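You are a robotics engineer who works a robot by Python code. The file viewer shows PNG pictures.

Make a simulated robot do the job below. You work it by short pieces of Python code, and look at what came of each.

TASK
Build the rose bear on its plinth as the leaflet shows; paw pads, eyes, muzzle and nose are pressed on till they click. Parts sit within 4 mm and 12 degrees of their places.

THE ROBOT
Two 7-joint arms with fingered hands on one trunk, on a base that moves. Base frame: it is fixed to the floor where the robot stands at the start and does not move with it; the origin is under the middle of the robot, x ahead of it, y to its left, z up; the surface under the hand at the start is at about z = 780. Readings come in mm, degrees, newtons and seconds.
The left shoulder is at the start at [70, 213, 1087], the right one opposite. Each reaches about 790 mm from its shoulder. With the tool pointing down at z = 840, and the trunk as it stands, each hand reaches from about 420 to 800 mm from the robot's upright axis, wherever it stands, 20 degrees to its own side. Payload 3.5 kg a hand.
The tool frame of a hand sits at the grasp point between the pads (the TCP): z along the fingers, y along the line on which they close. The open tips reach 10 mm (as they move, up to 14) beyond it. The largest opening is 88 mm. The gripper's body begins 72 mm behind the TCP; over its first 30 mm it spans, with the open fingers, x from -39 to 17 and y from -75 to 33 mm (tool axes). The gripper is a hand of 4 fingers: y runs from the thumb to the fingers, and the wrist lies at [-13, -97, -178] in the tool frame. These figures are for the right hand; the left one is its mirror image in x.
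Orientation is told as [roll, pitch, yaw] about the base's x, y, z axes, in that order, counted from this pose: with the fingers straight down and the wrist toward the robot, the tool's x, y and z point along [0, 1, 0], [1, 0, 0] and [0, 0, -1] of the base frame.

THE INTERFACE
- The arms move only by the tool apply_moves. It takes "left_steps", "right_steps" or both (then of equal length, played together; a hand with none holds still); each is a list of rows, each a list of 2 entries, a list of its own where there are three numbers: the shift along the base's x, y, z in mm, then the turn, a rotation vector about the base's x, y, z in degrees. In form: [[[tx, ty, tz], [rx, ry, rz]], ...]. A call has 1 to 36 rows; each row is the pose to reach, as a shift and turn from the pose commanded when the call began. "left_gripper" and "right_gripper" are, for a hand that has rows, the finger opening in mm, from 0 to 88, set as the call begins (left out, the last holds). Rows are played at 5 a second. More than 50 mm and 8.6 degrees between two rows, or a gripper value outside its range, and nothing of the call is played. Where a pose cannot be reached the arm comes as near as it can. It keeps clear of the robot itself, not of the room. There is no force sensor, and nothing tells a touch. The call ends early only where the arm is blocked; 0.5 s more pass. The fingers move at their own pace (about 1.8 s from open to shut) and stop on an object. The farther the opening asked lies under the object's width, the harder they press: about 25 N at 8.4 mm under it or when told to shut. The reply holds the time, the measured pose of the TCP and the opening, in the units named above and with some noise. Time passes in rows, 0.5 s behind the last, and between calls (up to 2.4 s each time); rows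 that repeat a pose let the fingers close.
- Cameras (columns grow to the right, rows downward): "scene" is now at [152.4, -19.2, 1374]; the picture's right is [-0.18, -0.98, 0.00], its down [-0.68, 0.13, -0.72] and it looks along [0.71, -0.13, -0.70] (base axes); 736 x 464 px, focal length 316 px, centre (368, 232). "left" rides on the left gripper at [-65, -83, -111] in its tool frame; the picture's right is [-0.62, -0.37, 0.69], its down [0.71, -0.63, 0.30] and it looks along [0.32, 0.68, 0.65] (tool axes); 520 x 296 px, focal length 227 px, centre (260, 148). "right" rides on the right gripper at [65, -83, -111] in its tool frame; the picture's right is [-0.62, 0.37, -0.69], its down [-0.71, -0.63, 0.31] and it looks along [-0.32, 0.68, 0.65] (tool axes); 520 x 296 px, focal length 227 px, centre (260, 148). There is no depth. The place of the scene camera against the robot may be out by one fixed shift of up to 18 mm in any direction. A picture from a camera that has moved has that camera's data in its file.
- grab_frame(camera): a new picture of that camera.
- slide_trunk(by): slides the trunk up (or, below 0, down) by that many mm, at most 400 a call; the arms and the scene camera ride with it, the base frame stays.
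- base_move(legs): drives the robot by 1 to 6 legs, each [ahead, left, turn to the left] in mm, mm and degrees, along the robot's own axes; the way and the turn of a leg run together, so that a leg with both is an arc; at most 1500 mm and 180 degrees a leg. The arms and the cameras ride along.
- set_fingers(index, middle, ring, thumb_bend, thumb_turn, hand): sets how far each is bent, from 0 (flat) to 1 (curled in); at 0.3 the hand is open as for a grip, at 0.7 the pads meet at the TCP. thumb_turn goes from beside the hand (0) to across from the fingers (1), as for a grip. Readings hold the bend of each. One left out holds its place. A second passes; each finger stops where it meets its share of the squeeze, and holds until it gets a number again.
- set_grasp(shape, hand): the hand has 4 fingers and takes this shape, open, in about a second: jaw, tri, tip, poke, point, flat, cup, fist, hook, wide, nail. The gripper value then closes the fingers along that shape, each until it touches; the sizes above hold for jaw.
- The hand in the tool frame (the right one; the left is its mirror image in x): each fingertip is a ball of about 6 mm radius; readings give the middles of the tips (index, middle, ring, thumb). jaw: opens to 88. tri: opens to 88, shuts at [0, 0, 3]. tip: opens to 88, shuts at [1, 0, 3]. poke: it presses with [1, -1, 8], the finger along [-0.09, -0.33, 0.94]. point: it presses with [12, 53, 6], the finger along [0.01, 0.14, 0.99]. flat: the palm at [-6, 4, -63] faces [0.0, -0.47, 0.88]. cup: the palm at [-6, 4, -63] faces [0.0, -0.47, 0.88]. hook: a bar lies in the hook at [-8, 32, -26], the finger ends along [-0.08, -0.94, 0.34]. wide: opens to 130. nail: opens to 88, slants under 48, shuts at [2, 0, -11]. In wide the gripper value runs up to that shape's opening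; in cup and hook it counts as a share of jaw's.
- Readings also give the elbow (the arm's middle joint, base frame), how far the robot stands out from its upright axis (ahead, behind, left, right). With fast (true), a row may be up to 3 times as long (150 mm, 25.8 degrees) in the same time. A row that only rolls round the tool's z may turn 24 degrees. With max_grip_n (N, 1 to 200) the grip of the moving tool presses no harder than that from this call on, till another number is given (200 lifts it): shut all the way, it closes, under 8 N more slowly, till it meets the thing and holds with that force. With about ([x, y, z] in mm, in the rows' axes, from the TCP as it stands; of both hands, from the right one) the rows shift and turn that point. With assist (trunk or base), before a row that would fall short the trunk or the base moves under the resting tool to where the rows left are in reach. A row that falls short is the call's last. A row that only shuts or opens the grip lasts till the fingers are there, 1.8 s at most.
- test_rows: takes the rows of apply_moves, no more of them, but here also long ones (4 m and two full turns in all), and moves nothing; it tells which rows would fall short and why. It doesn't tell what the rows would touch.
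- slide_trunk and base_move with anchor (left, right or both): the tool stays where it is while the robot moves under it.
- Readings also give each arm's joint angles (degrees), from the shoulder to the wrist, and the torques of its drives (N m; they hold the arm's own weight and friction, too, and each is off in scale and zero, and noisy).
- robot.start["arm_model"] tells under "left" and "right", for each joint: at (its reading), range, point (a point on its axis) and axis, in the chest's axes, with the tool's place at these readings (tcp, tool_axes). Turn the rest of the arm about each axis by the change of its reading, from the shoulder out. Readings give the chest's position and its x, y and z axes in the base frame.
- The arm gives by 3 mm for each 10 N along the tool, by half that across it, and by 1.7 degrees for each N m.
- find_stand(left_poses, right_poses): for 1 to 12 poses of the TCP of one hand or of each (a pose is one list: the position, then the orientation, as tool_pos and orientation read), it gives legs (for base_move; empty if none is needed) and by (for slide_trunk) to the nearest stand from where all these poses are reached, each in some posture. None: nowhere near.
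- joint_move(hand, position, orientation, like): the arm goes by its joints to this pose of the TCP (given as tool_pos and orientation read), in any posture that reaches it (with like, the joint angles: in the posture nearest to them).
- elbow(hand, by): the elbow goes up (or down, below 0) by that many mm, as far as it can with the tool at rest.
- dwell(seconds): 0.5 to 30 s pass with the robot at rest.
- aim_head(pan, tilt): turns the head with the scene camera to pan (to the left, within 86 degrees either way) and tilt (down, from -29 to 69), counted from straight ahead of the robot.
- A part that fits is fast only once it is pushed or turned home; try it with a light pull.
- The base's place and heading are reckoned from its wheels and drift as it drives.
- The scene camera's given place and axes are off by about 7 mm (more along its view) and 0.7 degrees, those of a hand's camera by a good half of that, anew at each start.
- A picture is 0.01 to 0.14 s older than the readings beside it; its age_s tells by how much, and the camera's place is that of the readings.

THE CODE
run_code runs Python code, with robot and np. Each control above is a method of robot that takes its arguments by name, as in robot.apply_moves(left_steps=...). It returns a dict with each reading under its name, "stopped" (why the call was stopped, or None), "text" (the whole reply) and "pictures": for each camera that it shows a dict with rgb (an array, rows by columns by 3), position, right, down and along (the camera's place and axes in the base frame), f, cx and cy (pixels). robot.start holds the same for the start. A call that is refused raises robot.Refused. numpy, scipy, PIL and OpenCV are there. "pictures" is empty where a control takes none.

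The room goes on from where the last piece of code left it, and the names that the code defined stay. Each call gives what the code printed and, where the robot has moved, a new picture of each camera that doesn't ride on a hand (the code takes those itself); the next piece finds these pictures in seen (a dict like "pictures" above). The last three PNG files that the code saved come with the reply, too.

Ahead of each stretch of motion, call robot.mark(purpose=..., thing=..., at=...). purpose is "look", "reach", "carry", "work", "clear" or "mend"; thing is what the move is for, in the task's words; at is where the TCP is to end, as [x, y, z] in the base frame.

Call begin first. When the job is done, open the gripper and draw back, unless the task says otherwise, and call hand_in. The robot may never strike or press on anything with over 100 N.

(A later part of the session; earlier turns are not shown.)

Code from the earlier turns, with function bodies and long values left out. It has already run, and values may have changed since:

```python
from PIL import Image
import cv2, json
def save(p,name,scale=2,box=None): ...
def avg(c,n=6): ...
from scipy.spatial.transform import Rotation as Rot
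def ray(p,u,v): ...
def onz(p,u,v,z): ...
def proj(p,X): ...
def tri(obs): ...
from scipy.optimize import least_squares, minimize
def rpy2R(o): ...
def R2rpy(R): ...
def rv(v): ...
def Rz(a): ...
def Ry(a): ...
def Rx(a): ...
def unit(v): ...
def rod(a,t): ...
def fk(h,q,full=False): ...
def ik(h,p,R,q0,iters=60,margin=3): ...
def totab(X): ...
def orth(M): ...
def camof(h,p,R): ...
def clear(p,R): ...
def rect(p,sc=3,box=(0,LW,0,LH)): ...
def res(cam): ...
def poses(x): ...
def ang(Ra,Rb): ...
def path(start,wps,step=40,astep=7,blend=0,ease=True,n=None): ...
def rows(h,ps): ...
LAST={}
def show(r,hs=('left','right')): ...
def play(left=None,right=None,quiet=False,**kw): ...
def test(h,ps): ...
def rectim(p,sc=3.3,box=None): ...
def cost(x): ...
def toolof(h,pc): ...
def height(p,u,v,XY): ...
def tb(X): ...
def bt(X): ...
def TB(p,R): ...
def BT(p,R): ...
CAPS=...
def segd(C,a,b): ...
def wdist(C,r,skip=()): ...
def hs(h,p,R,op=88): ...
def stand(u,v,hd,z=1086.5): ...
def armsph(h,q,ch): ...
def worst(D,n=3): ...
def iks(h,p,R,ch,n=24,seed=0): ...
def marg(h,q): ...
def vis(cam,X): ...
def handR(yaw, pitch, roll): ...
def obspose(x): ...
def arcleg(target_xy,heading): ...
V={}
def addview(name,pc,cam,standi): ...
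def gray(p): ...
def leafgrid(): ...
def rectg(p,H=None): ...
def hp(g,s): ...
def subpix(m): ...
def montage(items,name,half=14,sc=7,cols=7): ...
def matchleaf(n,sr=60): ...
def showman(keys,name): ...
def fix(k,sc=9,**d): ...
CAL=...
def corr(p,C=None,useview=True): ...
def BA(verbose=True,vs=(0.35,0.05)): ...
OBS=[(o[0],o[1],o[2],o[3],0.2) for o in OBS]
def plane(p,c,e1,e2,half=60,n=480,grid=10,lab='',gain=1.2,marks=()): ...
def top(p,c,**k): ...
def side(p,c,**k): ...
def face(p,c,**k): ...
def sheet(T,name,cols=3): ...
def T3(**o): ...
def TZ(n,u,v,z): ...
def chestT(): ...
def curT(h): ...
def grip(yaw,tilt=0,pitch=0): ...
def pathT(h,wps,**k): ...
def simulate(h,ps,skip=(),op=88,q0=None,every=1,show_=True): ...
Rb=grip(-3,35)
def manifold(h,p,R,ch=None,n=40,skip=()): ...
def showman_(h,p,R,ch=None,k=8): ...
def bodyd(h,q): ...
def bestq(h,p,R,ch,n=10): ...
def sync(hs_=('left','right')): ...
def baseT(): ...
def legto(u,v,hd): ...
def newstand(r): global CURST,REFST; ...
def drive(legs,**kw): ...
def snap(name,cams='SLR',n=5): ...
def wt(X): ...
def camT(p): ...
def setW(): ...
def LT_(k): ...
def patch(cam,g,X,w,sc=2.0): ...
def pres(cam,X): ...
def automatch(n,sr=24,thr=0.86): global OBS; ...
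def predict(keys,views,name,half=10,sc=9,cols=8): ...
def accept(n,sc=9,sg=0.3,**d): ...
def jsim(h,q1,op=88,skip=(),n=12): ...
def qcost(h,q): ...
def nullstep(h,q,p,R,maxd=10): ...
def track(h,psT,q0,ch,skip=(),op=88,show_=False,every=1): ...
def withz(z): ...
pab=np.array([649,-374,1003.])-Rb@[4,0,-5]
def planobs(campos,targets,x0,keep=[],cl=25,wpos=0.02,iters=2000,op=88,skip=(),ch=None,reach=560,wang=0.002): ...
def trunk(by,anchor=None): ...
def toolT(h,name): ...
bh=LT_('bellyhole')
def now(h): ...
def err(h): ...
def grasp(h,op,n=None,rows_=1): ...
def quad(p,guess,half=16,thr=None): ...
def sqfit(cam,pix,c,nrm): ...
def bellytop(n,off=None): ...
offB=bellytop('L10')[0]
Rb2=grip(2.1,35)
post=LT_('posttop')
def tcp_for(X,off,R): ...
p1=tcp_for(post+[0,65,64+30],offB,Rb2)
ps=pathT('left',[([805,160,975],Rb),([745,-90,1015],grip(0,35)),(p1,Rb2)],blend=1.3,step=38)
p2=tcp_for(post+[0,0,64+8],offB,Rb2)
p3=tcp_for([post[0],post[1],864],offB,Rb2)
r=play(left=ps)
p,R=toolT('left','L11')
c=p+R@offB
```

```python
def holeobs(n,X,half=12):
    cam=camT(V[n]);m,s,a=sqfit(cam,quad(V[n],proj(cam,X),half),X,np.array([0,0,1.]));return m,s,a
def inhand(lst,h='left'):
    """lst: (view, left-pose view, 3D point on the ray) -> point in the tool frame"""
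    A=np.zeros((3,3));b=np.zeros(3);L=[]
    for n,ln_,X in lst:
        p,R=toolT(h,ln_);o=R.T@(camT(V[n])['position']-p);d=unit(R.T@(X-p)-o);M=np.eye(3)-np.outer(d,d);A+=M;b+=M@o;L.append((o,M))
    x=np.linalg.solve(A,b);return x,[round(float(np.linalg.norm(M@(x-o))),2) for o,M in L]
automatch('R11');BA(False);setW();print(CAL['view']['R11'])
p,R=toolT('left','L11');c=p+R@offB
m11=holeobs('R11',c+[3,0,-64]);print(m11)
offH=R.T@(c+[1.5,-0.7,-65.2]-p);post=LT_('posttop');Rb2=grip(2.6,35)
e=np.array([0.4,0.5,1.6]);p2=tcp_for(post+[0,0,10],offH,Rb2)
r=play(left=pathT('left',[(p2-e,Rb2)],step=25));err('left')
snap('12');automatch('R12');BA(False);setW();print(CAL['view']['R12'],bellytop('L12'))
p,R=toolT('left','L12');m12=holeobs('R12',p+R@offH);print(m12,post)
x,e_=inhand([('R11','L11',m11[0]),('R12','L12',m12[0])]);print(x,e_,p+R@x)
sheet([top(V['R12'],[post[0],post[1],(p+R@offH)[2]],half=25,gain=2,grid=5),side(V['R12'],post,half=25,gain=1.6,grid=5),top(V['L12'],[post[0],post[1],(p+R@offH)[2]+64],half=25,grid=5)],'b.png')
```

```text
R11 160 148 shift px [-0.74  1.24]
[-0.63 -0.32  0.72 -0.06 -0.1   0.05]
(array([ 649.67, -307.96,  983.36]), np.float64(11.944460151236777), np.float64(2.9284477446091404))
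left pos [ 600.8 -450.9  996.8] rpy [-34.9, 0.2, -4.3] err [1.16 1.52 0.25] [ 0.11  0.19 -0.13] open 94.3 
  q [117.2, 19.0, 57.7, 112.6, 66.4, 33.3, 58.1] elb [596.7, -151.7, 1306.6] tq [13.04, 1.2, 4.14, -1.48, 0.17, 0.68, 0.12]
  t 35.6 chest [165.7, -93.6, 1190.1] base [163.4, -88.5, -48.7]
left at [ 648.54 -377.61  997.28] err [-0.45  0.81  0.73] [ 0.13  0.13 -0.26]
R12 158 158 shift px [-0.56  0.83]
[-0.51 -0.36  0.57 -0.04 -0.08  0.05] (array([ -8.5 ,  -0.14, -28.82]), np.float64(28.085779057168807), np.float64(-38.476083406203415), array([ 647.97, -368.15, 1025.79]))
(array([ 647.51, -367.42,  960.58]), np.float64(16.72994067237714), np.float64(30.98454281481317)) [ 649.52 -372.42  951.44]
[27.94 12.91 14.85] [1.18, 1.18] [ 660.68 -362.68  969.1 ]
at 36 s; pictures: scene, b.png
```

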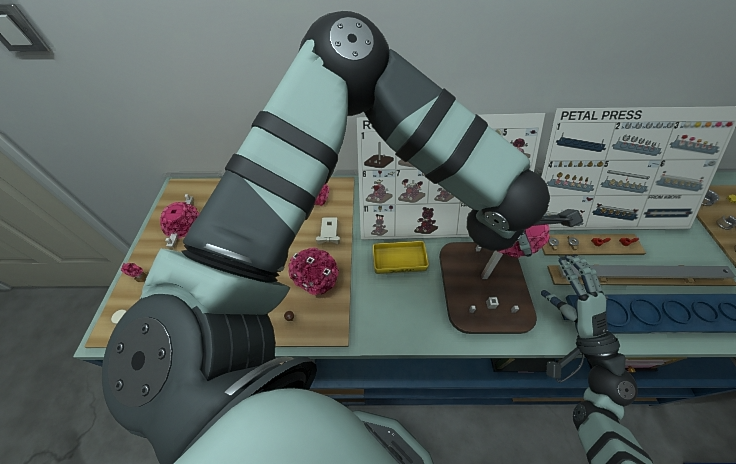

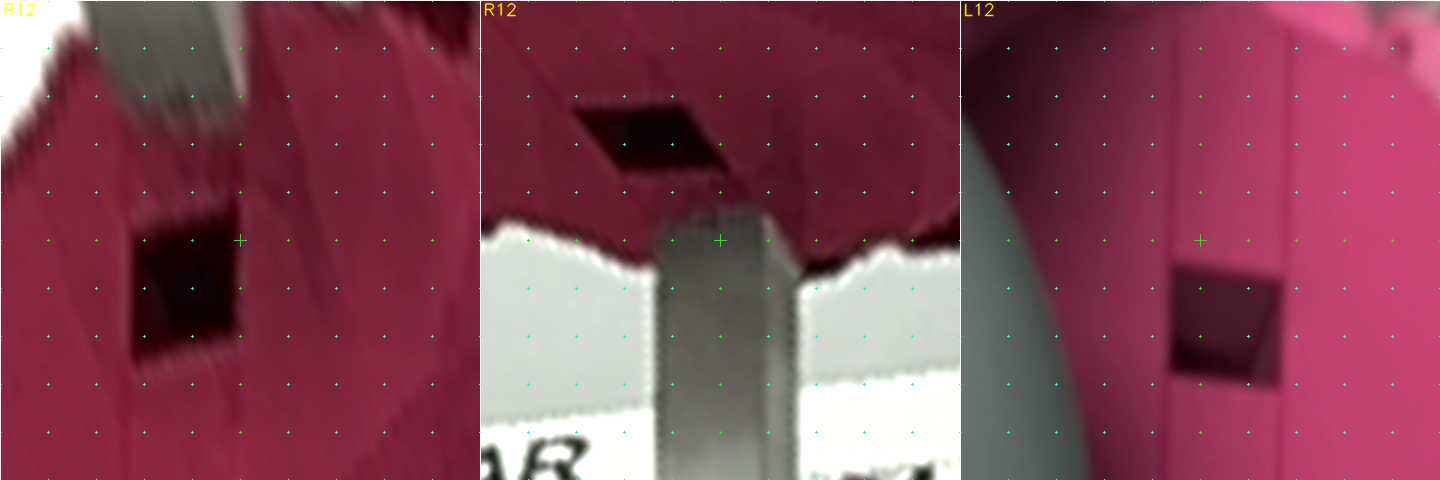

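```python
print(LAST['left_fingertips'],LAST['left_bend'])
print(CAL['left'],CAL['right'],CAL['scene'],CAL['shift'],CAL['stand'])
for n in('R7','R11','R12'): print(V[n]['position'],V[n]['along']*100,V[n]['right']*100,camT(V[n])['position'])
save(V['L12'],'a.png',2.5);save(V['R12'],'b.png',2.5);save(V['L11'],'c.png',2.5)
```

```text
[[-6.6, 50.4, 2.1], [10.5, 48.5, 3.3], [23.7, 46.6, 1.3], [-0.1, -58.5, -2.3]] [0.29, 0.31, 0.34, 0.02, 0.96]
[-3.45  0.07 -2.22 -0.51 -0.35  0.12] [ 0.85 -2.32 -1.78 -0.01  0.29  0.15] [  2.93  -0.46 -12.06   0.05  -0.7   -0.03] [ 0.26  1.22 -4.63] {1: array([0., 0., 0.]), 0: array([1.25, 5.43, 0.83]), 2: array([-0.36, -1.24, -0.13])}
[ 394.9 -493.2  851.2] [ 83.96 -20.67  50.25] [-45.57 -77.16  44.38] [ 448.68 -441.69  852.18]
[ 396.4 -493.   849.4] [ 84.02 -20.87  50.05] [-45.59 -77.16  44.37] [ 448.74 -442.17  851.16]
[ 396.3 -493.2  849.3] [ 84.   -20.88  50.08] [-45.61 -77.16  44.34] [ 448.63 -442.53  851.08]
at 36 s; pictures: a.png, b.png, c.png
```

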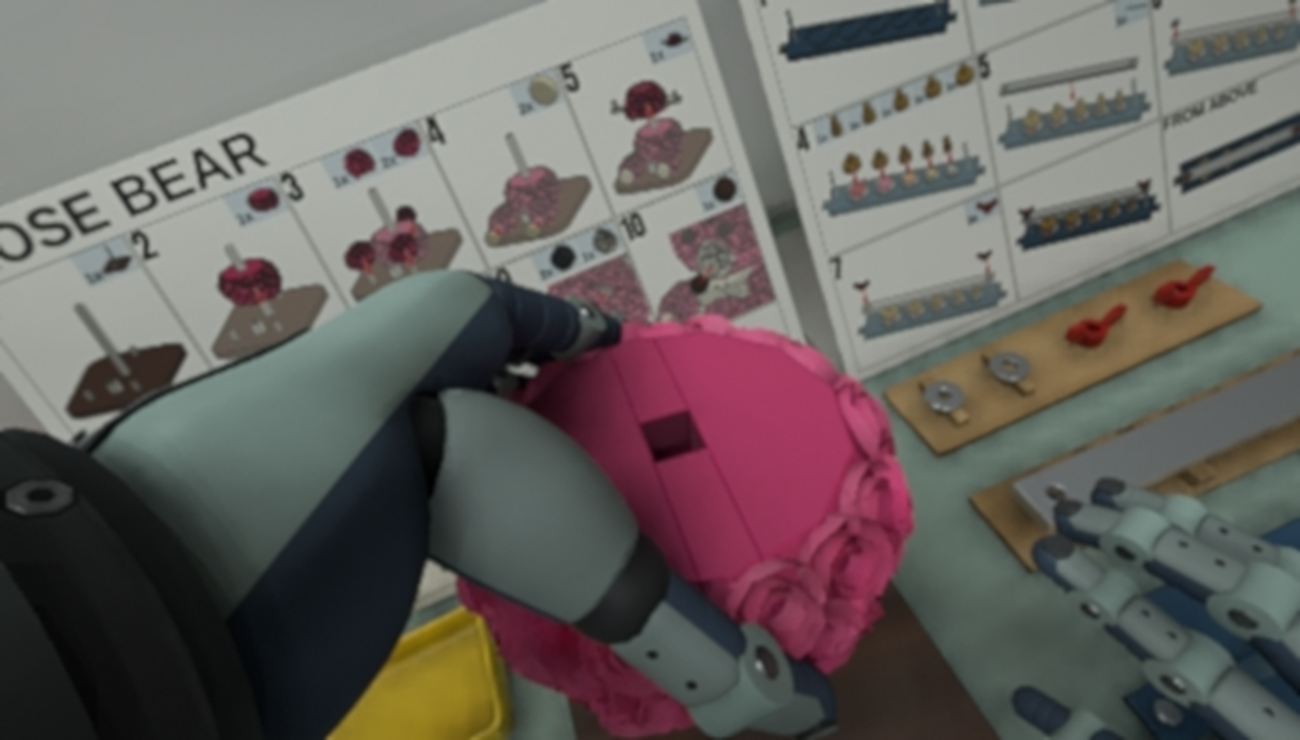

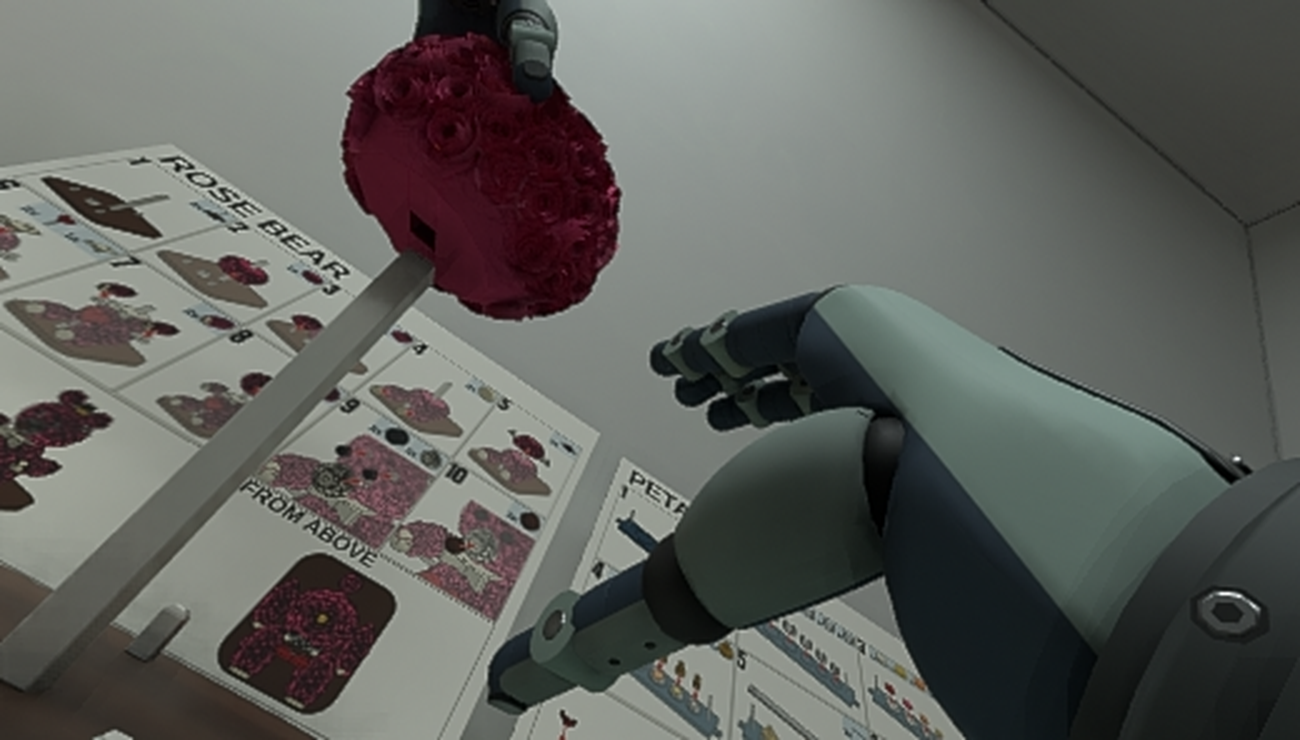

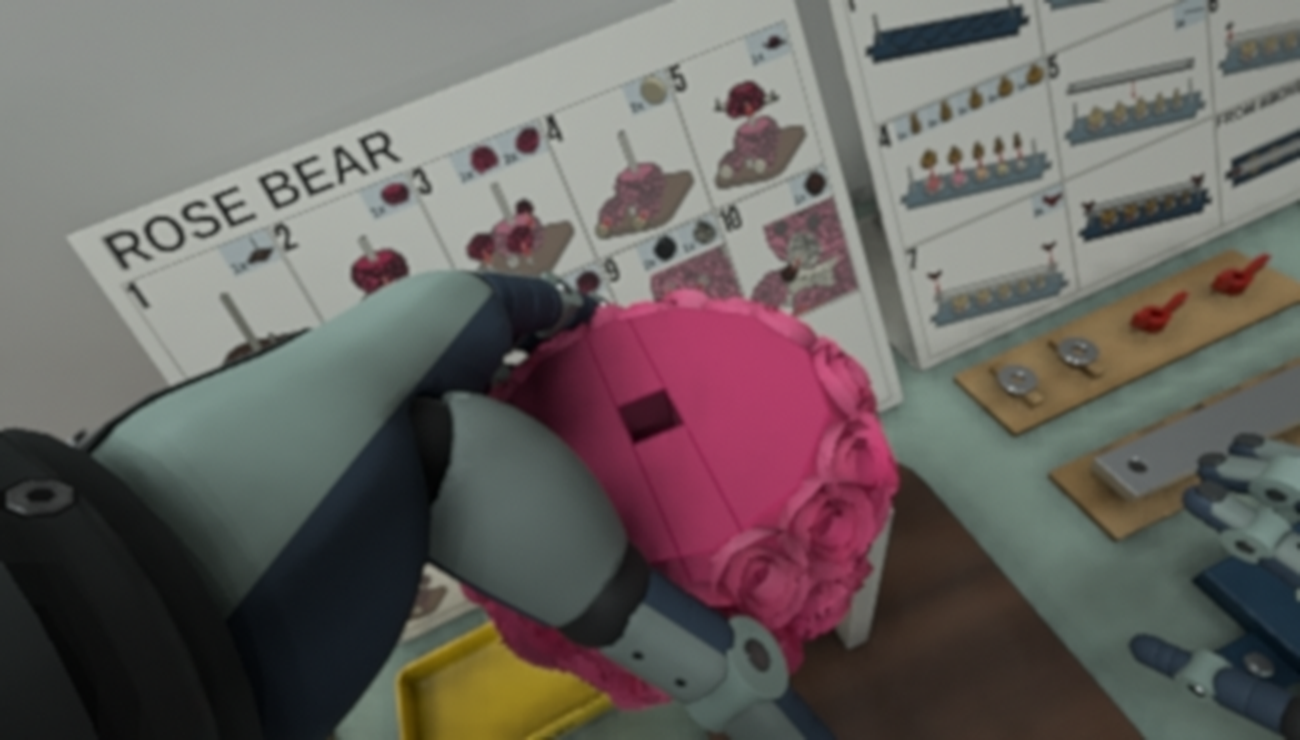

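```python
snap('13',n=10)
OBS=[o for o in OBS if o[1] not in('R11','R12')]
for n in('L11','L13','S13','R13'): automatch(n)
BA0=BA
def BA(verbose=False,vs=(0.8,0.1)): BA0(verbose,vs);setW()
BA()
print(CAL['left'],CAL['right'],CAL['scene'],CAL['shift'],CAL['stand']);print([(n,CAL['view'][n]) for n in('L11','L13','S13','R13')]);print(LT_('posttop'))
def zoom(p,box,sc,gain=1.0,off=0,step=10):
    u0,v0,u1,v1=box;M=np.array([[1/sc,0,u0-0.5+0.5/sc],[0,1/sc,v0-0.5+0.5/sc]])
    t=cv2.warpAffine(p['rgb'].astype(np.float32),M,(int((u1-u0)*sc),int((v1-v0)*sc)),flags=cv2.INTER_CUBIC|cv2.WARP_INVERSE_MAP)
    return np.clip((t-off)*gain,0,255).astype(np.uint8)
def zg(p,box,sc):
    t=cv2.cvtColor(zoom(p,box,sc),cv2.COLOR_RGB2GRAY).astype(np.float32);t=np.log(t+10);t=t-cv2.GaussianBlur(t,(0,0),4*sc);return np.clip(128+t*700,0,255).astype(np.uint8)
Image.fromarray(np.hstack([zg(V['L9'],(190,105,350,245),5),zg(V['L13'],(200,115,360,255),5)])).save('a.png')
Image.fromarray(np.hstack([zoom(V['R13'],(135,45,215,135),9,2.5),np.dstack([zg(V['R13'],(135,45,215,135),9)]*3)])).save('b.png')
save(V['S13'],'c.png',9,(460,190,580,290))
```

```text
L11 104 99 shift px [-0.19  0.86]
L13 110 88 shift px [0.03 1.39]
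S13 71 62 shift px [-0.02 -0.06]
R13 158 158 shift px [-0.43  0.66]
[-2.82 -0.46 -2.33 -0.44 -0.32  0.15] [ 0.82 -1.82 -1.95 -0.    0.35  0.16] [  2.52   0.54 -10.96   0.12  -0.64  -0.  ] [ 0.62  0.61 -4.16] {1: array([0., 0., 0.]), 0: array([1.07, 5.14, 0.85]), 2: array([-0.36, -1.14, -0.1 ])}
[('L11', array([-0.3 , -0.03,  0.41, -0.  ,  0.02, -0.04])), ('L13', array([ 0.32, -0.28,  0.6 , -0.06, -0.02,  0.03])), ('S13', array([-0.1 ,  0.03, -0.13, -0.  ,  0.02,  0.01])), ('R13', array([-0.75, -0.58,  0.94, -0.07, -0.08,  0.08]))]
[ 649.39 -372.58  951.26]
at 36 s; pictures: a.png, b.png, c.png
```

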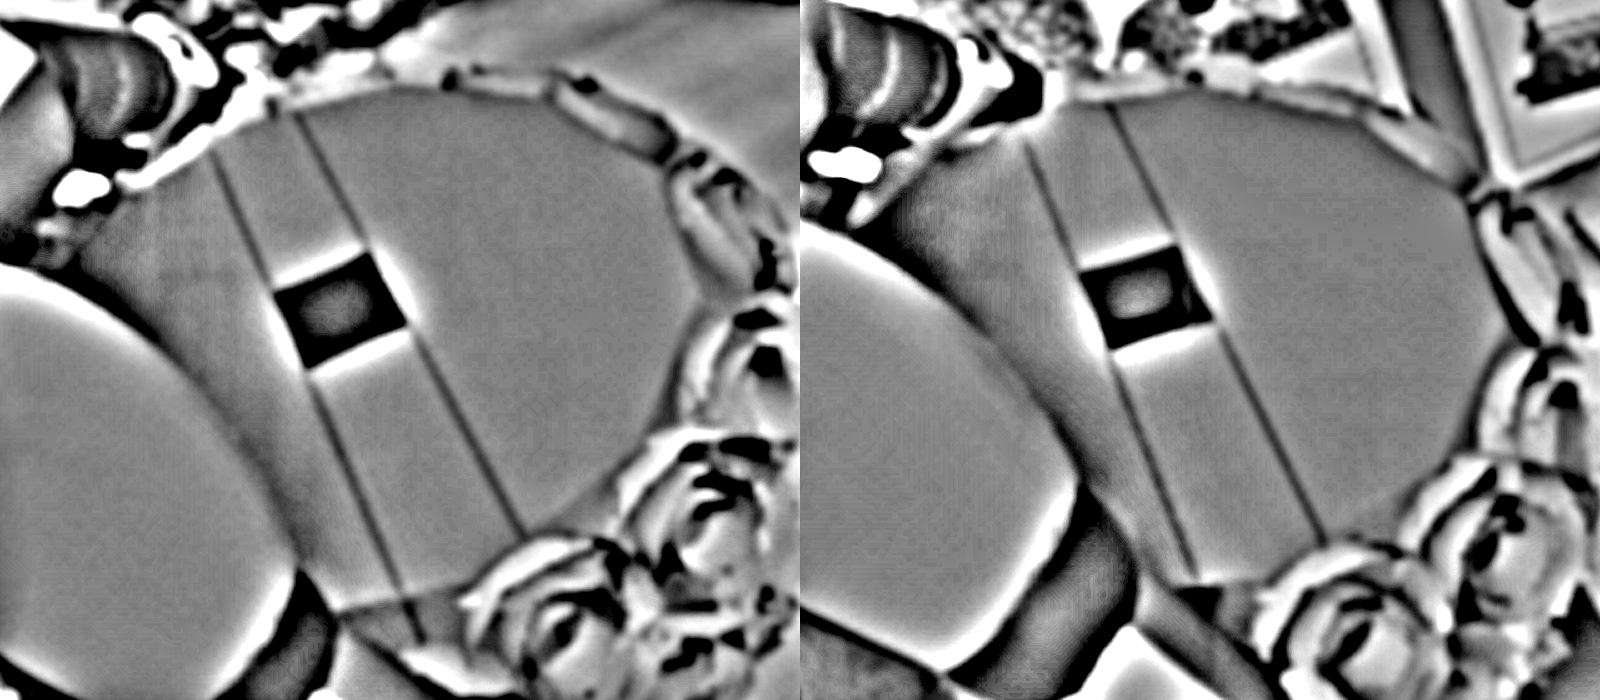

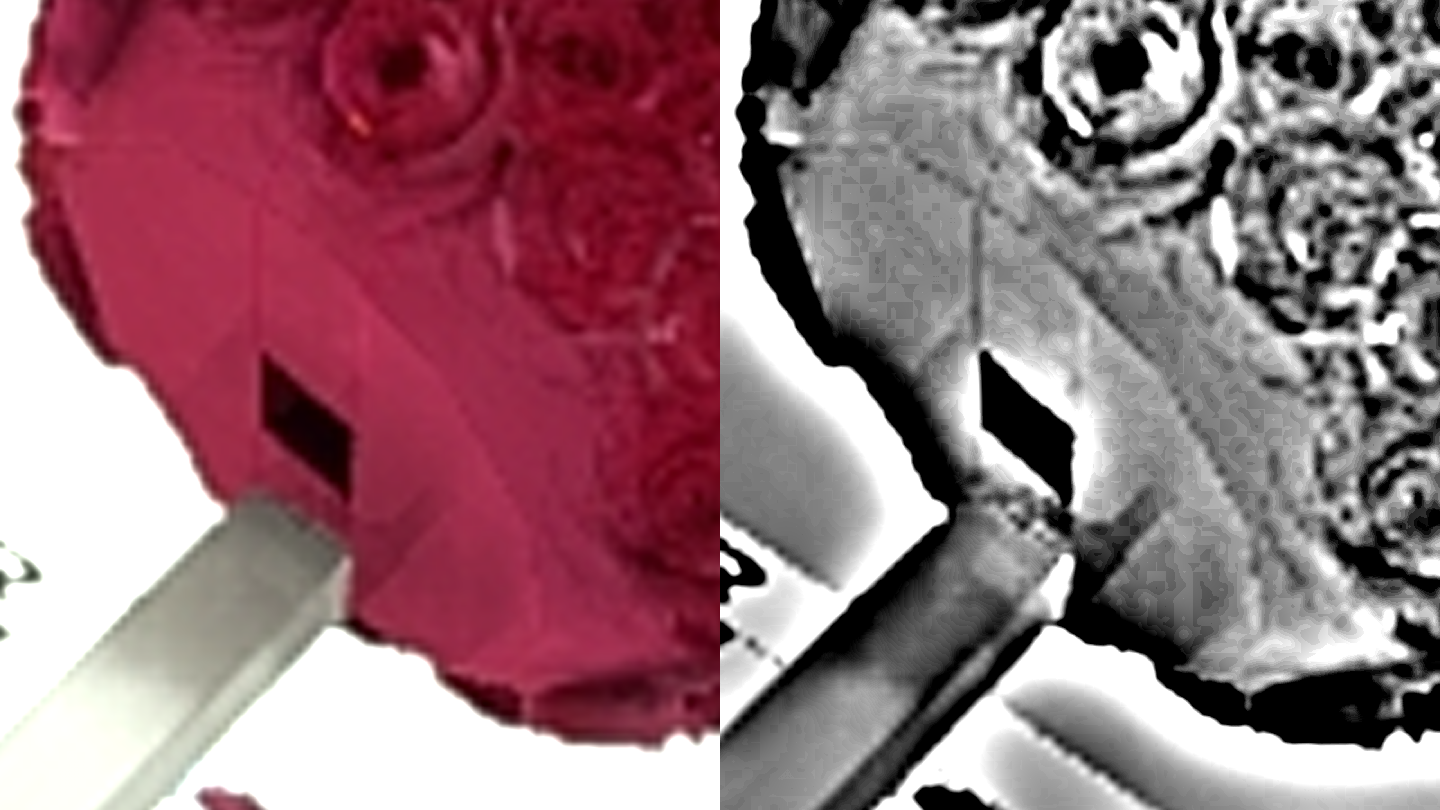

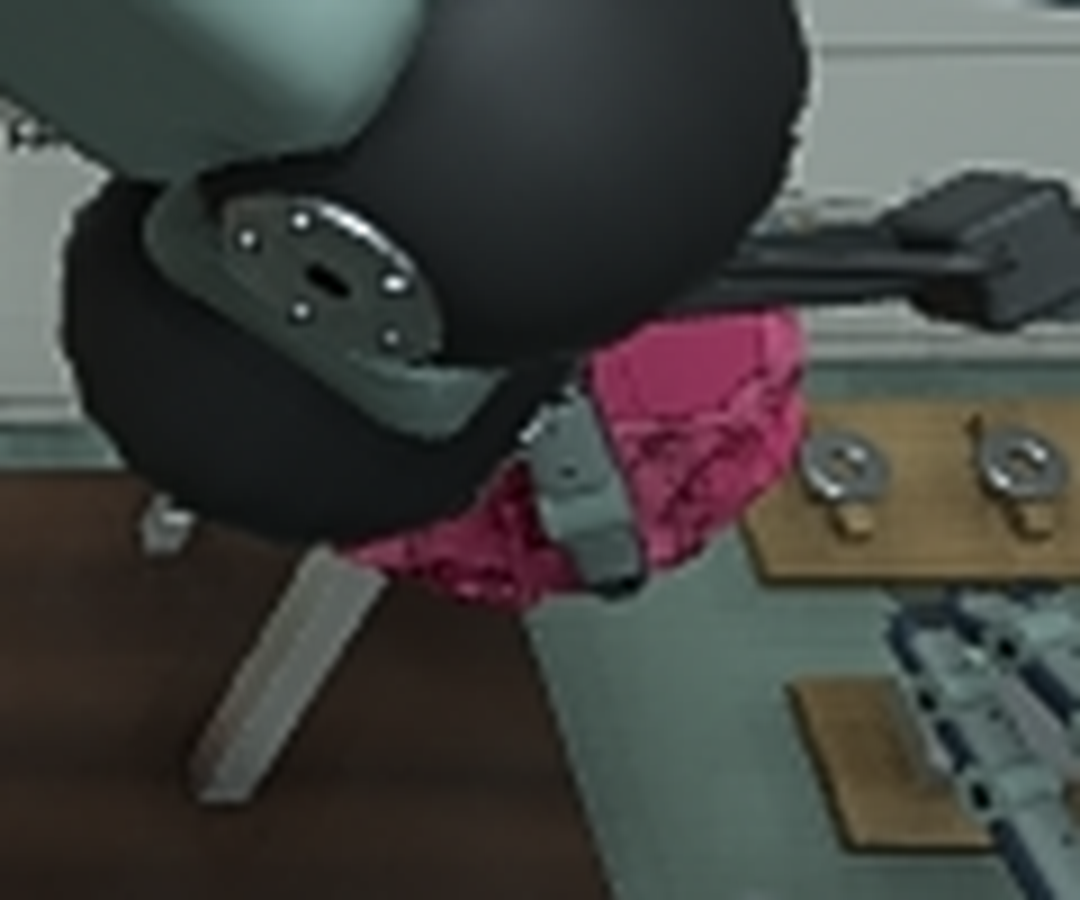

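```python
def px(o,sc,pts,dx=0): return np.array(o)+(np.array(pts,float)-[dx,0])/sc
a9=px((190,105),5,[(272,293),(372,250),(412,326),(307,373),(213,152),(405,596),(294,112),(524,535),(412,86)])
a13=px((200,115),5,[(1077,271),(1179,242),(1216,320),(1111,352),(1022,128),(1197,580),(1110,103),(1322,540),(1222,92)],800)
b13=px((135,45),9,[(263,424),(351,508),(354,434),(261,346),(259,200)])
c9=camT(V['L9']);X9=np.array([onz(c9,*q,LT_('bellyhole')[2]) for q in a9]);M9=(X9-X9[:4].mean(0))@Rz(-4.0);print(M9, LT_('bellyhole')[2]-LT_('boardFR')[2])
def lined(cam,A,B,q):
    a,b=proj(cam,A),proj(cam,B);d=unit(b-a);return (q-a)[0]*d[1]-(q-a)[1]*d[0]
cl,cr=camT(V['L13']),camT(V['R13'])
def fb(x):
    R=rv(x[3:6]);P_=lambda X:np.asarray(X)@R.T+x[:3];h=x[7]
    sq=np.array([[h,h,0],[h,-h,0],[-h,-h,0],[-h,h,0]]);B=sq-[0,0,x[6]]
    return np.r_[((proj(cl,P_(M9[:4]))-a13[:4])/0.3).ravel(),((proj(cl,P_(M9[[5,6]]))-a13[[5,6]])/0.5).ravel(),(proj(cl,P_(M9[8]))-a13[8])/2,
      lined(cl,P_(M9[4]),P_(M9[5]),a13[4])/0.3,lined(cl,P_(M9[6]),P_(M9[7]),a13[7])/0.3,((proj(cr,P_(B))-b13[:4])/0.3).ravel(),lined(cr,P_(B[0]),P_(B[3]),b13[4])/0.4,(x[6]-64)/0.8,(h-6.2)/0.15]
s=least_squares(fb,[648,-375,1018,8,0,0,64,6.2]);x=s.x;print(x,np.sqrt(np.diag(np.linalg.inv(s.jac.T@s.jac))),s.fun.round(1))
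Rbel=rv(x[3:6]);bot=x[:3]+Rbel@[0,0,-x[6]];post=LT_('posttop');print('bottom',bot,'post',post)
for c in ([5,5],[5,-5],[-5,-5],[-5,5]): print(Rbel[:,2]@(bot-(post+[c[0],c[1],0.5])))
def toolBA(h,n):
    """tool pose from the picture's refined camera pose"""
    d=dict(V[n]);w=CAL['view'].get(n,np.zeros(6));M=rv(w[3:])@np.array([d['right'],d['down'],d['along']]).T
    d.update(position=np.array(d['position'])+w[:3],right=M[:,0],down=M[:,1],along=M[:,2]);V['_t']=d;return toolT(h,'_t')
p,R=toolBA('left','L13');print(p,curT('left')[0]);T=np.array(LAST['left_fingertips'])@R.T+p;print((T-bot)@Rbel)
```

```text
[[  6.52   6.45   0.  ]
 [  6.34  -6.53   0.  ]
 [ -6.45  -6.37   0.  ]
 [ -6.41   6.45   0.  ]
 [ 34.16   6.11   0.  ]
 [-34.89   6.42   0.  ]
 [ 35.18  -6.21   0.  ]
 [-34.48  -6.21   0.  ]
 [ 30.52 -22.06   0.  ]] 64.35267742377243
[ 644.43 -376.67 1021.3     7.83    2.42   -1.95   62.89    6.33] [0.29 0.07 0.4  0.34 0.44 0.17 0.65 0.09] [ 0.1  0.3  0.3  0.1  0.1 -0.3 -1.5  0.4  0.4  0.3 -1.  -0.6  0.4 -0.  -1.2 -0.6 -1.5  1.3 -0.  -1.4  0.8 -1.3 -0.5  1.4  0.5 -1.4  0.9]
bottom [ 641.93 -368.06  959.05] post [ 649.39 -372.58  951.26]
6.779802941703943
5.410734604989342
5.807733568863764
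7.1768019055783645
[ 648.93 -377.85  997.93] [ 648.97 -378.33  996.55]
[[ 56.18  -6.49  44.68]
 [ 53.78   5.07  32.11]
 [ 51.26  15.94  24.53]
 [-52.9   -7.24  39.98]]
at 36 s; pictures: none, as the robot has not moved
```

```python
def servo(h,name,Xnow,Rnow,Xgoal,Rgoal):
    """commanded pose that takes a held frame (Xnow,Rnow) to the goal, keeping the present tracking error"""
    p,R=toolBA(h,name);D=Rgoal@Rnow.T;pc,Rc=curT(h)
    return pc+(np.asarray(Xgoal)+D@(p-Xnow)-p),D@Rc
offH=R.T@(bot-p);RH=R.T@Rbel;HB=62.9
pn,Rn=servo('left','L13',bot,Rbel,post+[0,0,6],np.eye(3))
robot.mark(purpose="carry",thing="belly",at=tb(pn).round().tolist())
r=play(left=pathT('left',[(pn,Rn)],n=3));print(r['left_fingertips'])
snap('14','LR',6);automatch('L14');automatch('R14');BA();post=LT_('posttop')
p,R=toolBA('left','L14');b=p+R@offH;print('pred',b,Rot.from_matrix(R@RH).as_rotvec(degrees=True),'post',post)
print('top',holeobs('L14',b+[0,0,HB],16),'bot',holeobs('R14',b,8))
sheet([top(V['R14'],[post[0],post[1],b[2]],half=25,gain=2,grid=5),side(V['R14'],post,half=25,gain=1.6,grid=5),top(V['L14'],[post[0],post[1],b[2]+HB],half=25,grid=5)],'b.png')
```

```text
left pos [ 605.5 -451.2  997.1] rpy [-43.0, -2.0, -2.0] err [-0.25  0.84  1.11] [-0.03 -0.09  0.08] open 91.1 
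  q [115.5, 19.6, 55.4, 115.7, 66.0, 44.1, 65.9] elb [600.4, -150.1, 1298.5] tq [12.77, 0.47, 4.24, -1.57, 0.22, 0.57, 0.07]
  t 36.7 chest [165.7, -93.6, 1190.1] base [163.4, -88.5, -48.7]
[[-5.8, 47.7, 3.2], [10.5, 48.5, 3.3], [22.9, 45.9, 1.6], [-0.7, -57.3, -2.1]]
L14 107 99 shift px [0.3  0.82]
R14 159 159 shift px [-0.5  0.9]
pred [ 649.59 -372.46  957.48] [-0.14 -0.19  0.12] post [ 649.52 -372.62  951.16]
top (array([ 649.98, -372.61, 1020.38]), np.float64(12.620506133253242), np.float64(0.9872701811194552)) bot (array([ 649.9 , -374.22,  957.48]), np.float64(12.076259601604004), np.float64(1.6479879496947345))
at 37 s; pictures: scene, b.png
```

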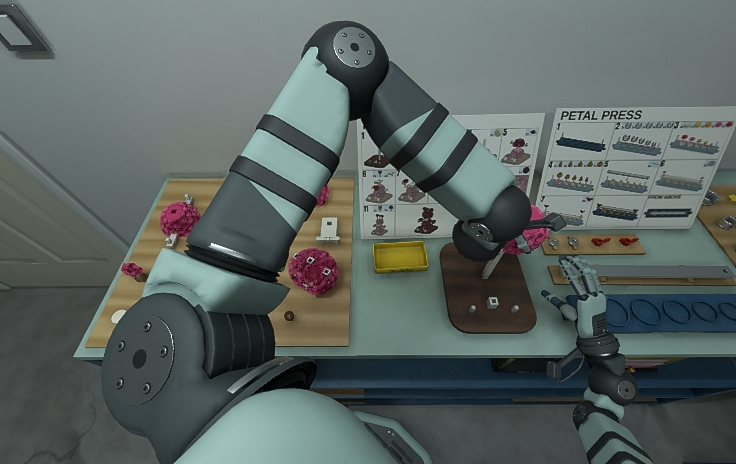

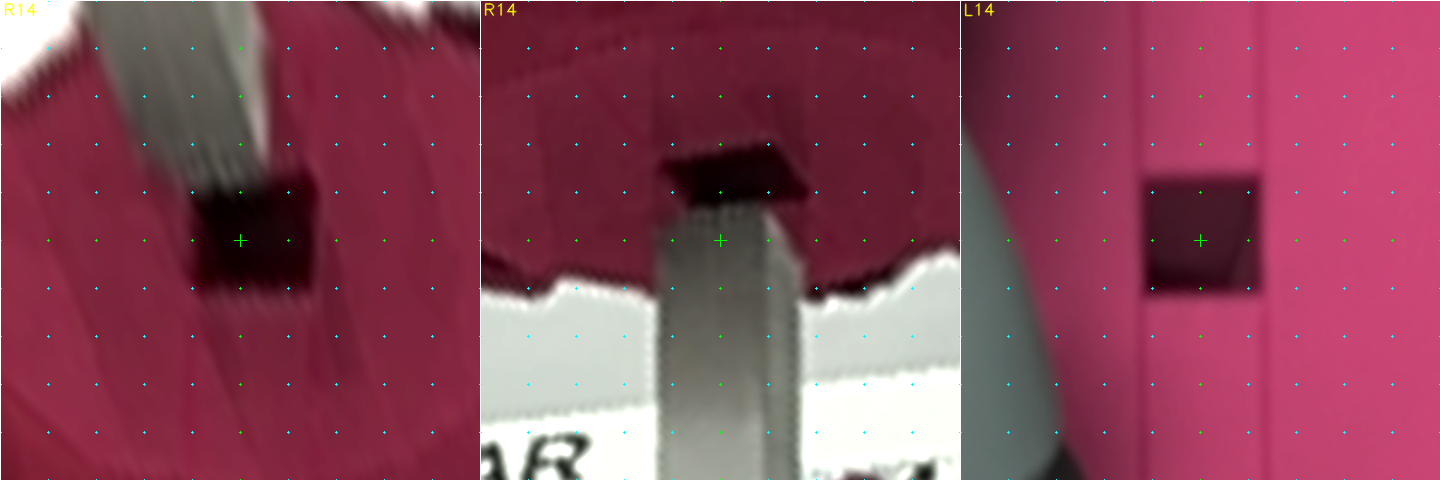

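```python
T=[]
for n in('R2','R6','R14','S7','S4','S2','L2','L6'):
    d=post-camT(V[n])['position'];T.append(side(V[n],post-[0,0,12],half=18,n=360,grid=3,lab='%s az %.0f'%(n,np.degrees(np.arctan2(d[1],d[0])))))
sheet(T,'a.png',4)
```

```text
at 37 s; pictures: a.png
```

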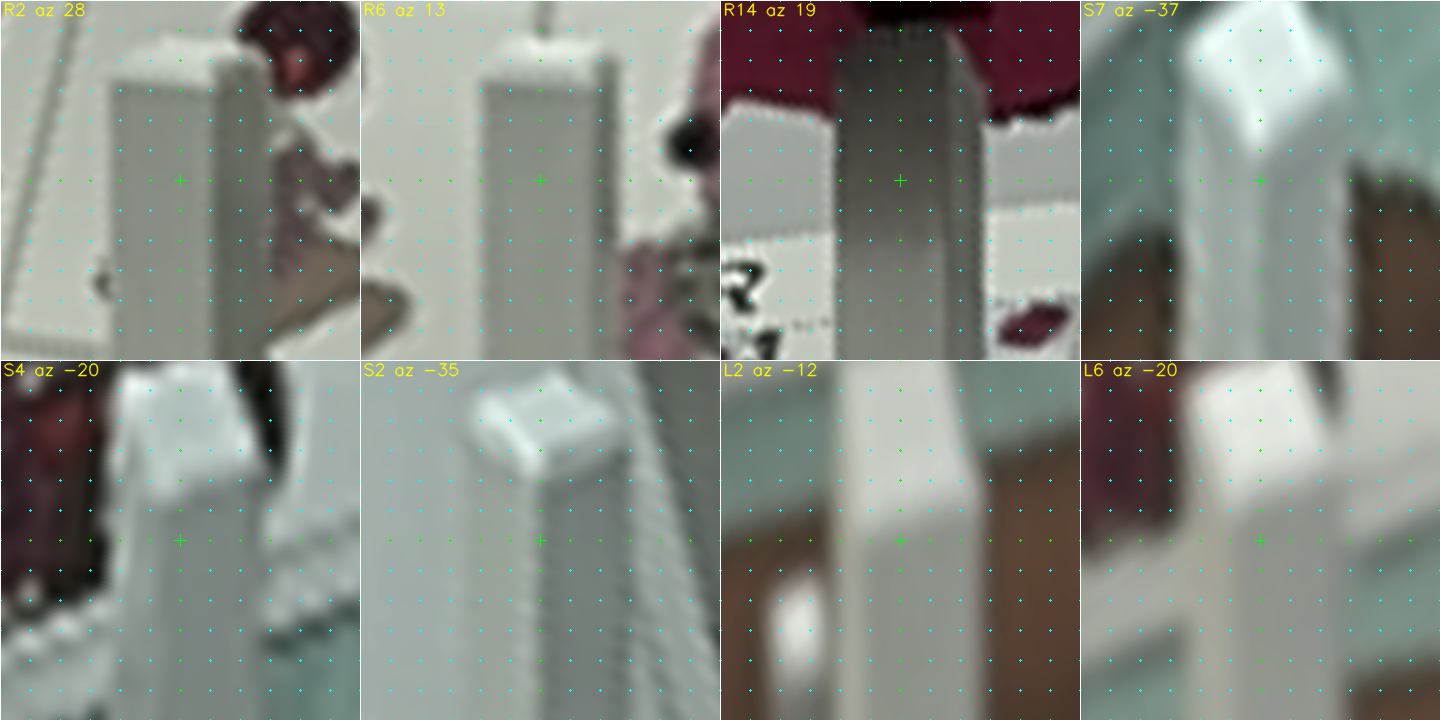

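```python
def POST(): return LT_('posttop')+[0.4,-0.95,0]
b=np.array([649.9,-374.22,957.48]);Rn_=rv([-1.2,0,1.0])
pn,Rn=servo('left','L14',b,Rn_,[*POST()[:2],953.5],np.eye(3))
robot.mark(purpose="carry",thing="belly",at=tb(pn-[0,0,153]).round().tolist())
ps=[TB(pn,Rn)]+[TB(pn-[0,0,d],Rn) for d in (3,6,10,15,20)]
r=play(left=ps);print(r['left_fingertips']);err('left')
snap('15','LR',4)
p,R=toolT('left','L15');b2=p+R@offH
print('top',holeobs('L15',b2+[0,0,HB],16),b2)
sheet([side(V['R15'],post,half=60,gain=1.6),top(V['L15'],[post[0],post[1],b2[2]+HB],half=25,grid=5)],'b.png',2)
```

```text
left pos [ 605.5 -450.9  972.4] rpy [-41.7, -2.1, -2.9] err [-0.19  1.41  0.45] [ 0.07 -0.1   0.23] open 90.3 
  q [112.7, 18.8, 53.7, 114.0, 63.2, 45.9, 63.4] elb [602.6, -157.1, 1286.2] tq [13.41, 0.31, 3.95, -1.47, 0.35, 0.71, 0.09]
  t 38.2 chest [167.0, -93.7, 1189.8] base [163.4, -88.5, -48.7]
[[-5.8, 47.0, 3.6], [8.3, 49.0, 4.5], [23.5, 45.9, 2.2], [-2.1, -59.2, -2.1]]
left at [ 654.08 -376.17  972.42] err [-0.78  1.35  0.47] [ 0.04 -0.03  0.16]
top (array([ 648.79, -373.43,  995.29]), np.float64(12.231989518387993), np.float64(-1.0732652941169907)) [ 648.63 -371.14  932.39]
at 38 s; pictures: scene, b.png
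```

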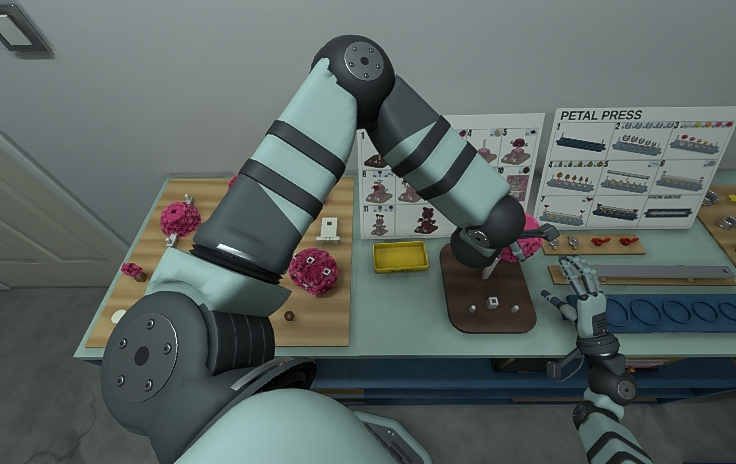

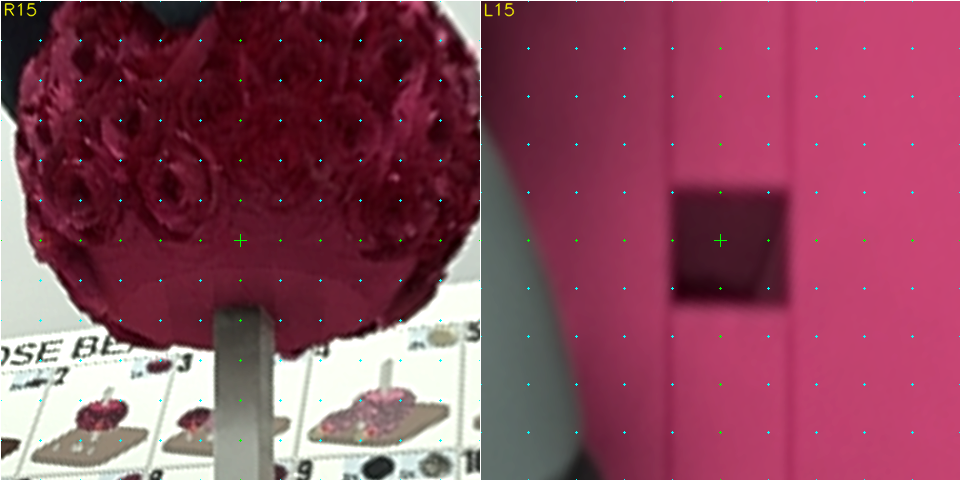

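```python
pc,Rc=curT('left');pe=pc+[0.6,-0.5,-134]
print(test('left',pathT('left',[(pe,Rc)],step=22)))
r=play(left=pathT('left',[(pe,Rc)],step=22));print(r['left_fingertips']);err('left')
snap('16','LR',4)
p,R=toolT('left','L16');b2=p+R@offH;print(b2)
sheet([side(V['R16'],[post[0],post[1],840],half=80,gain=1.6,n=600),top(V['L16'],[post[0],post[1],b2[2]+HB],half=60,n=600)],'b.png',2)
```

```text
every row is in reach
left fingertips at the last pose, as now bent (base frame): [[653.0, -460.0, 843.0], [656.0, -450.0, 831.0], [654.0, -438.0, 824.0], [548.0, -448.0, 840.0]]
left pos [ 605.7 -450.4  840. ] rpy [-41.8, -2.1, -2.9] err [-0.53  2.48  2.05] [-0.03 -0.1   0.22] open 89.7 
  q [96.0, 12.8, 41.4, 100.7, 42.0, 57.2, 53.9] elb [597.0, -191.8, 1197.2] tq [14.46, 1.13, 2.79, -1.74, 0.03, 0.72, -0.04]
  t 40.1 chest [164.8, -92.1, 1189.5] base [163.4, -88.5, -48.7]
[[-6.2, 48.7, 3.1], [8.4, 50.0, 5.2], [23.4, 45.4, 1.1], [-2.7, -57.5, -2.4]]
left at [ 653.78 -376.99  841.31] err [-1.68  1.04  3.36] [-0.15 -0.04  0.18]
[ 648.34 -372.09  801.27]
at 40 s; pictures: scene, b.png
```

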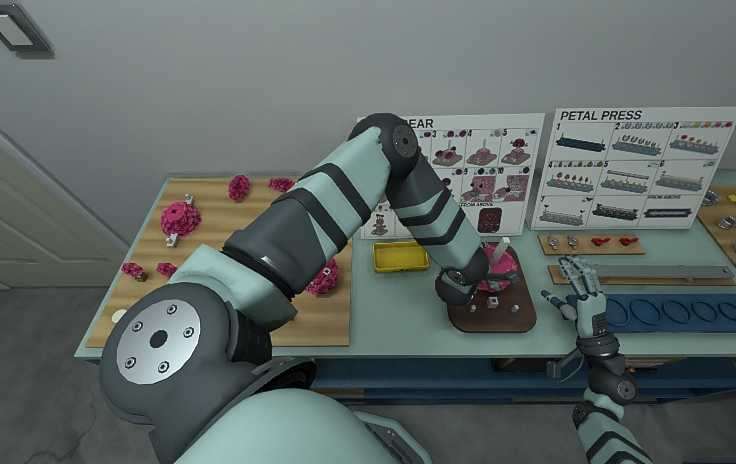

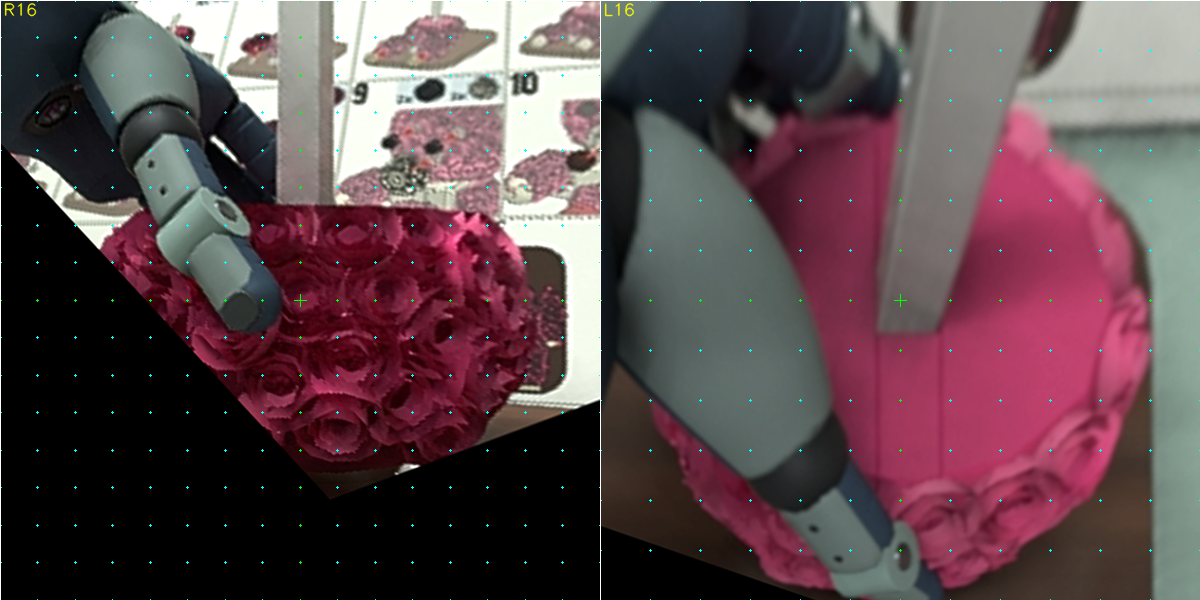

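```python
pc,Rc=curT('left')
robot.mark(purpose="work",thing="belly",at=tb(pc-[0,0,3]).round().tolist())
r=play(left=[TB(pc-[0,0,3.5],Rc)],quiet=True);err('left')
robot.mark(purpose="clear",thing="belly",at=tb(pc).round().tolist())
r=play(left=[TB(pc-[1,0,1.5],Rc),TB(pc-[3,0,0],Rc),TB(pc-[4,0,0],Rc)],left_gripper=125);print(r['left_fingertips']);err('left')
CAPS['belly']=([650,-373.6,830],[650,-373.6,832],52)
tl=T3(R1=(119.3,227),S7=(216.4,254.5));print(tl)
ch=chestT()
for g in [(-90,0,0),(-90,12,0),(-90,12,-15),(90,-15,0),(90,-20,0)]:
    R=grip(*g);p=np.array([696,270,810.]);m,q=bestq('left',p,R,ch);print(g,round(m),None if q is None else q.round(),worst(wdist(*hs('left',p,R,60),('tail',))))
for g in [(-90,0,0),(-90,12,0),(-90,12,-15),(-90,-15,0)]:
    R=grip(*g);p=np.array([726,-373.5,821.]);m,q=bestq('left',p,R,ch);print(g,round(m),None if q is None else q.round(),worst(wdist(*hs('left',p,R,50),()),4))
```

```text
left at [ 654.05 -376.67  838.29] err [-1.4   1.36  3.84] [-0.22 -0.14  0.03]
left pos [ 602.9 -450.6  839.9] rpy [-41.7, -2.0, -2.9] err [0.64 1.8  1.95] [ 0.07 -0.    0.23] open 106.7 
  q [95.5, 12.6, 42.2, 100.9, 43.6, 57.7, 54.8] elb [596.6, -191.0, 1197.5] tq [13.18, 0.0, 3.64, -0.11, 0.11, 0.63, 0.1]
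  t 41.8 chest [165.5, -94.0, 1188.9] base [163.5, -88.5, -48.7]
[[-5.7, 54.0, 0.4], [9.8, 58.5, 0.1], [24.4, 56.7, -2.6], [-4.1, -63.6, -5.4]]
left at [ 651.04 -376.24  840.51] err [-0.41  1.79  2.56] [ 0.09 -0.16  0.11]
(array([704.79, 279.07, 804.01]), [[1.8, 0.8], [-1.1, 1.4]])
(-90, 0, 0) 47 [  20.  100.   74.   67.  -36.  -56. -114.] [('table', 10), ('heart', 11), ('ear2', 36)]
(-90, 12, 0) 29 [ 42.  90.  50.  48. -50. -70. -90.] [('table', 8), ('heart', 12), ('ear2', 41)]
(-90, 12, -15) 32 [   8.  102.  109.   72.   25.  -51. -140.] [('table', -1), ('heart', 12), ('shelf', 43)]
(90, -15, 0) 39 [120.  55. -20.  93.  45. -12.  59.] [('table', 10), ('heart', 13), ('ear2', 25)]
(90, -20, 0) 39 [115.  52. -19.  89.  45. -20.  56.] [('table', 9), ('heart', 17), ('ear2', 27)]
(-90, 0, 0) 48 [ 93.  25.  43.  67.   9. -15. -78.] [('plinth', 10), ('belly', 18), ('table', 21), ('leaflet', 39)]
(-90, 12, 0) 36 [ 90.  21.  35.  54.  -3. -33. -64.] [('plinth', 8), ('belly', 17), ('table', 19), ('leaflet', 37)]
(-90, 12, -15) 21 [ 90.   9.  24.  39.   0. -46. -52.] [('plinth', 0), ('table', 11), ('belly', 18), ('leaflet', 33)]
(-90, -15, 0) 55 [  85.   32.   67.   77.   25.   10. -100.] [('plinth', 10), ('belly', 12), ('table', 21), ('post', 23)]
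at 42 s; pictures: scene
```

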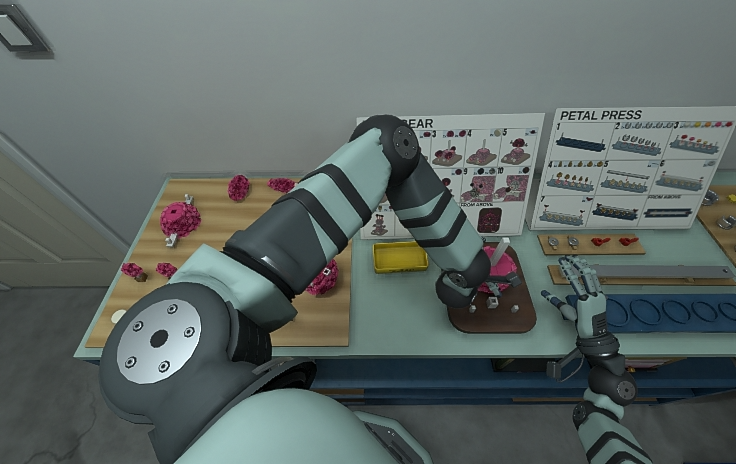

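```python
pc,Rc=curT('left');Rt=grip(-90,5)
ptail=np.array([697,271,809.])
ps=pathT('left',[(pc-Rc[:,2]*75+[0,0,10],Rc),([690,-150,985],grip(-30,25)),([715,130,985],grip(-70,10)),(ptail+[8,0,95],Rt)],blend=1.0)
print(len(ps),test('left',ps+[TB(ptail,Rt)]))
print(track('left',[BT(*q) for q in ps],LAST['left_joint angles'],chestT(),op=128,show_=True,every=2)[1])
```

```text
20 every row is in reach
left fingertips at the last pose, as now bent (base frame): [[713.0, 122.0, 821.0], [728.0, 123.0, 816.0], [741.0, 121.0, 817.0], [733.0, 257.0, 821.0]]
0 [ 650. -365.  855.] [ 93.  21.  51. 105.  45.  61.  45.] 0.1 [('belly', 12), ('post', 31)] [('post', 114)] 217
2 [ 652. -311.  907.] [ 96.  40.  59. 122.  48.  62.  32.] 0.0 [('belly', 57), ('post', 75)] [('post', 170)] 210
4 [ 666. -247.  941.] [111.  61.  48. 132.  31.  48.  -1.] 0.0 [('leaflet', 103), ('tray', 111)] [('head', 185)] 233
6 [ 682. -180.  970.] [107.  84.  67. 133.  43.  27. -25.] 0.0 [('leaflet', 104), ('tray', 140)] [('head', 193)] 269
8 [ 693. -107.  984.] [ 92.  98.  90. 130.  49.   7. -47.] 0.0 [('leaflet', 105), ('head', 111)] [('head', 206)] 263
10 [701. -29. 985.] [ 78. 110. 101. 124.  46. -11. -69.] 0.0 [('head', 87), ('leaflet', 108)] [('head', 221)] 253
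12 [708.  50. 985.] [ 62. 118. 108. 115.  41. -28. -90.] 0.0 [('head', 112), ('leaflet', 139)] [('heart', 236)] 242
14 [713. 127. 977.] [  49.  122.  108.  103.   36.  -43. -110.] 0.0 [('heart', 103), ('head', 109)] [('heart', 225)] 236
16 [710. 197. 946.] [  29.  122.  101.   92.   13.  -57. -118.] 0.0 [('heart', 65), ('head', 108)] [('heart', 202)] 239
18 [706. 259. 911.] [  18.  115.   92.   78.  -13.  -66. -118.] 0.0 [('heart', 63), ('ear2', 70)] [('heart', 189)] 250
19 [705. 271. 904.] [  15.  113.   89.   73.  -24.  -68. -113.] 0.0 [('heart', 50), ('ear2', 63)] [('chest', 185)] 253
[ -0.  11.  12. 114. 210.]
at 42 s; pictures: scene
```

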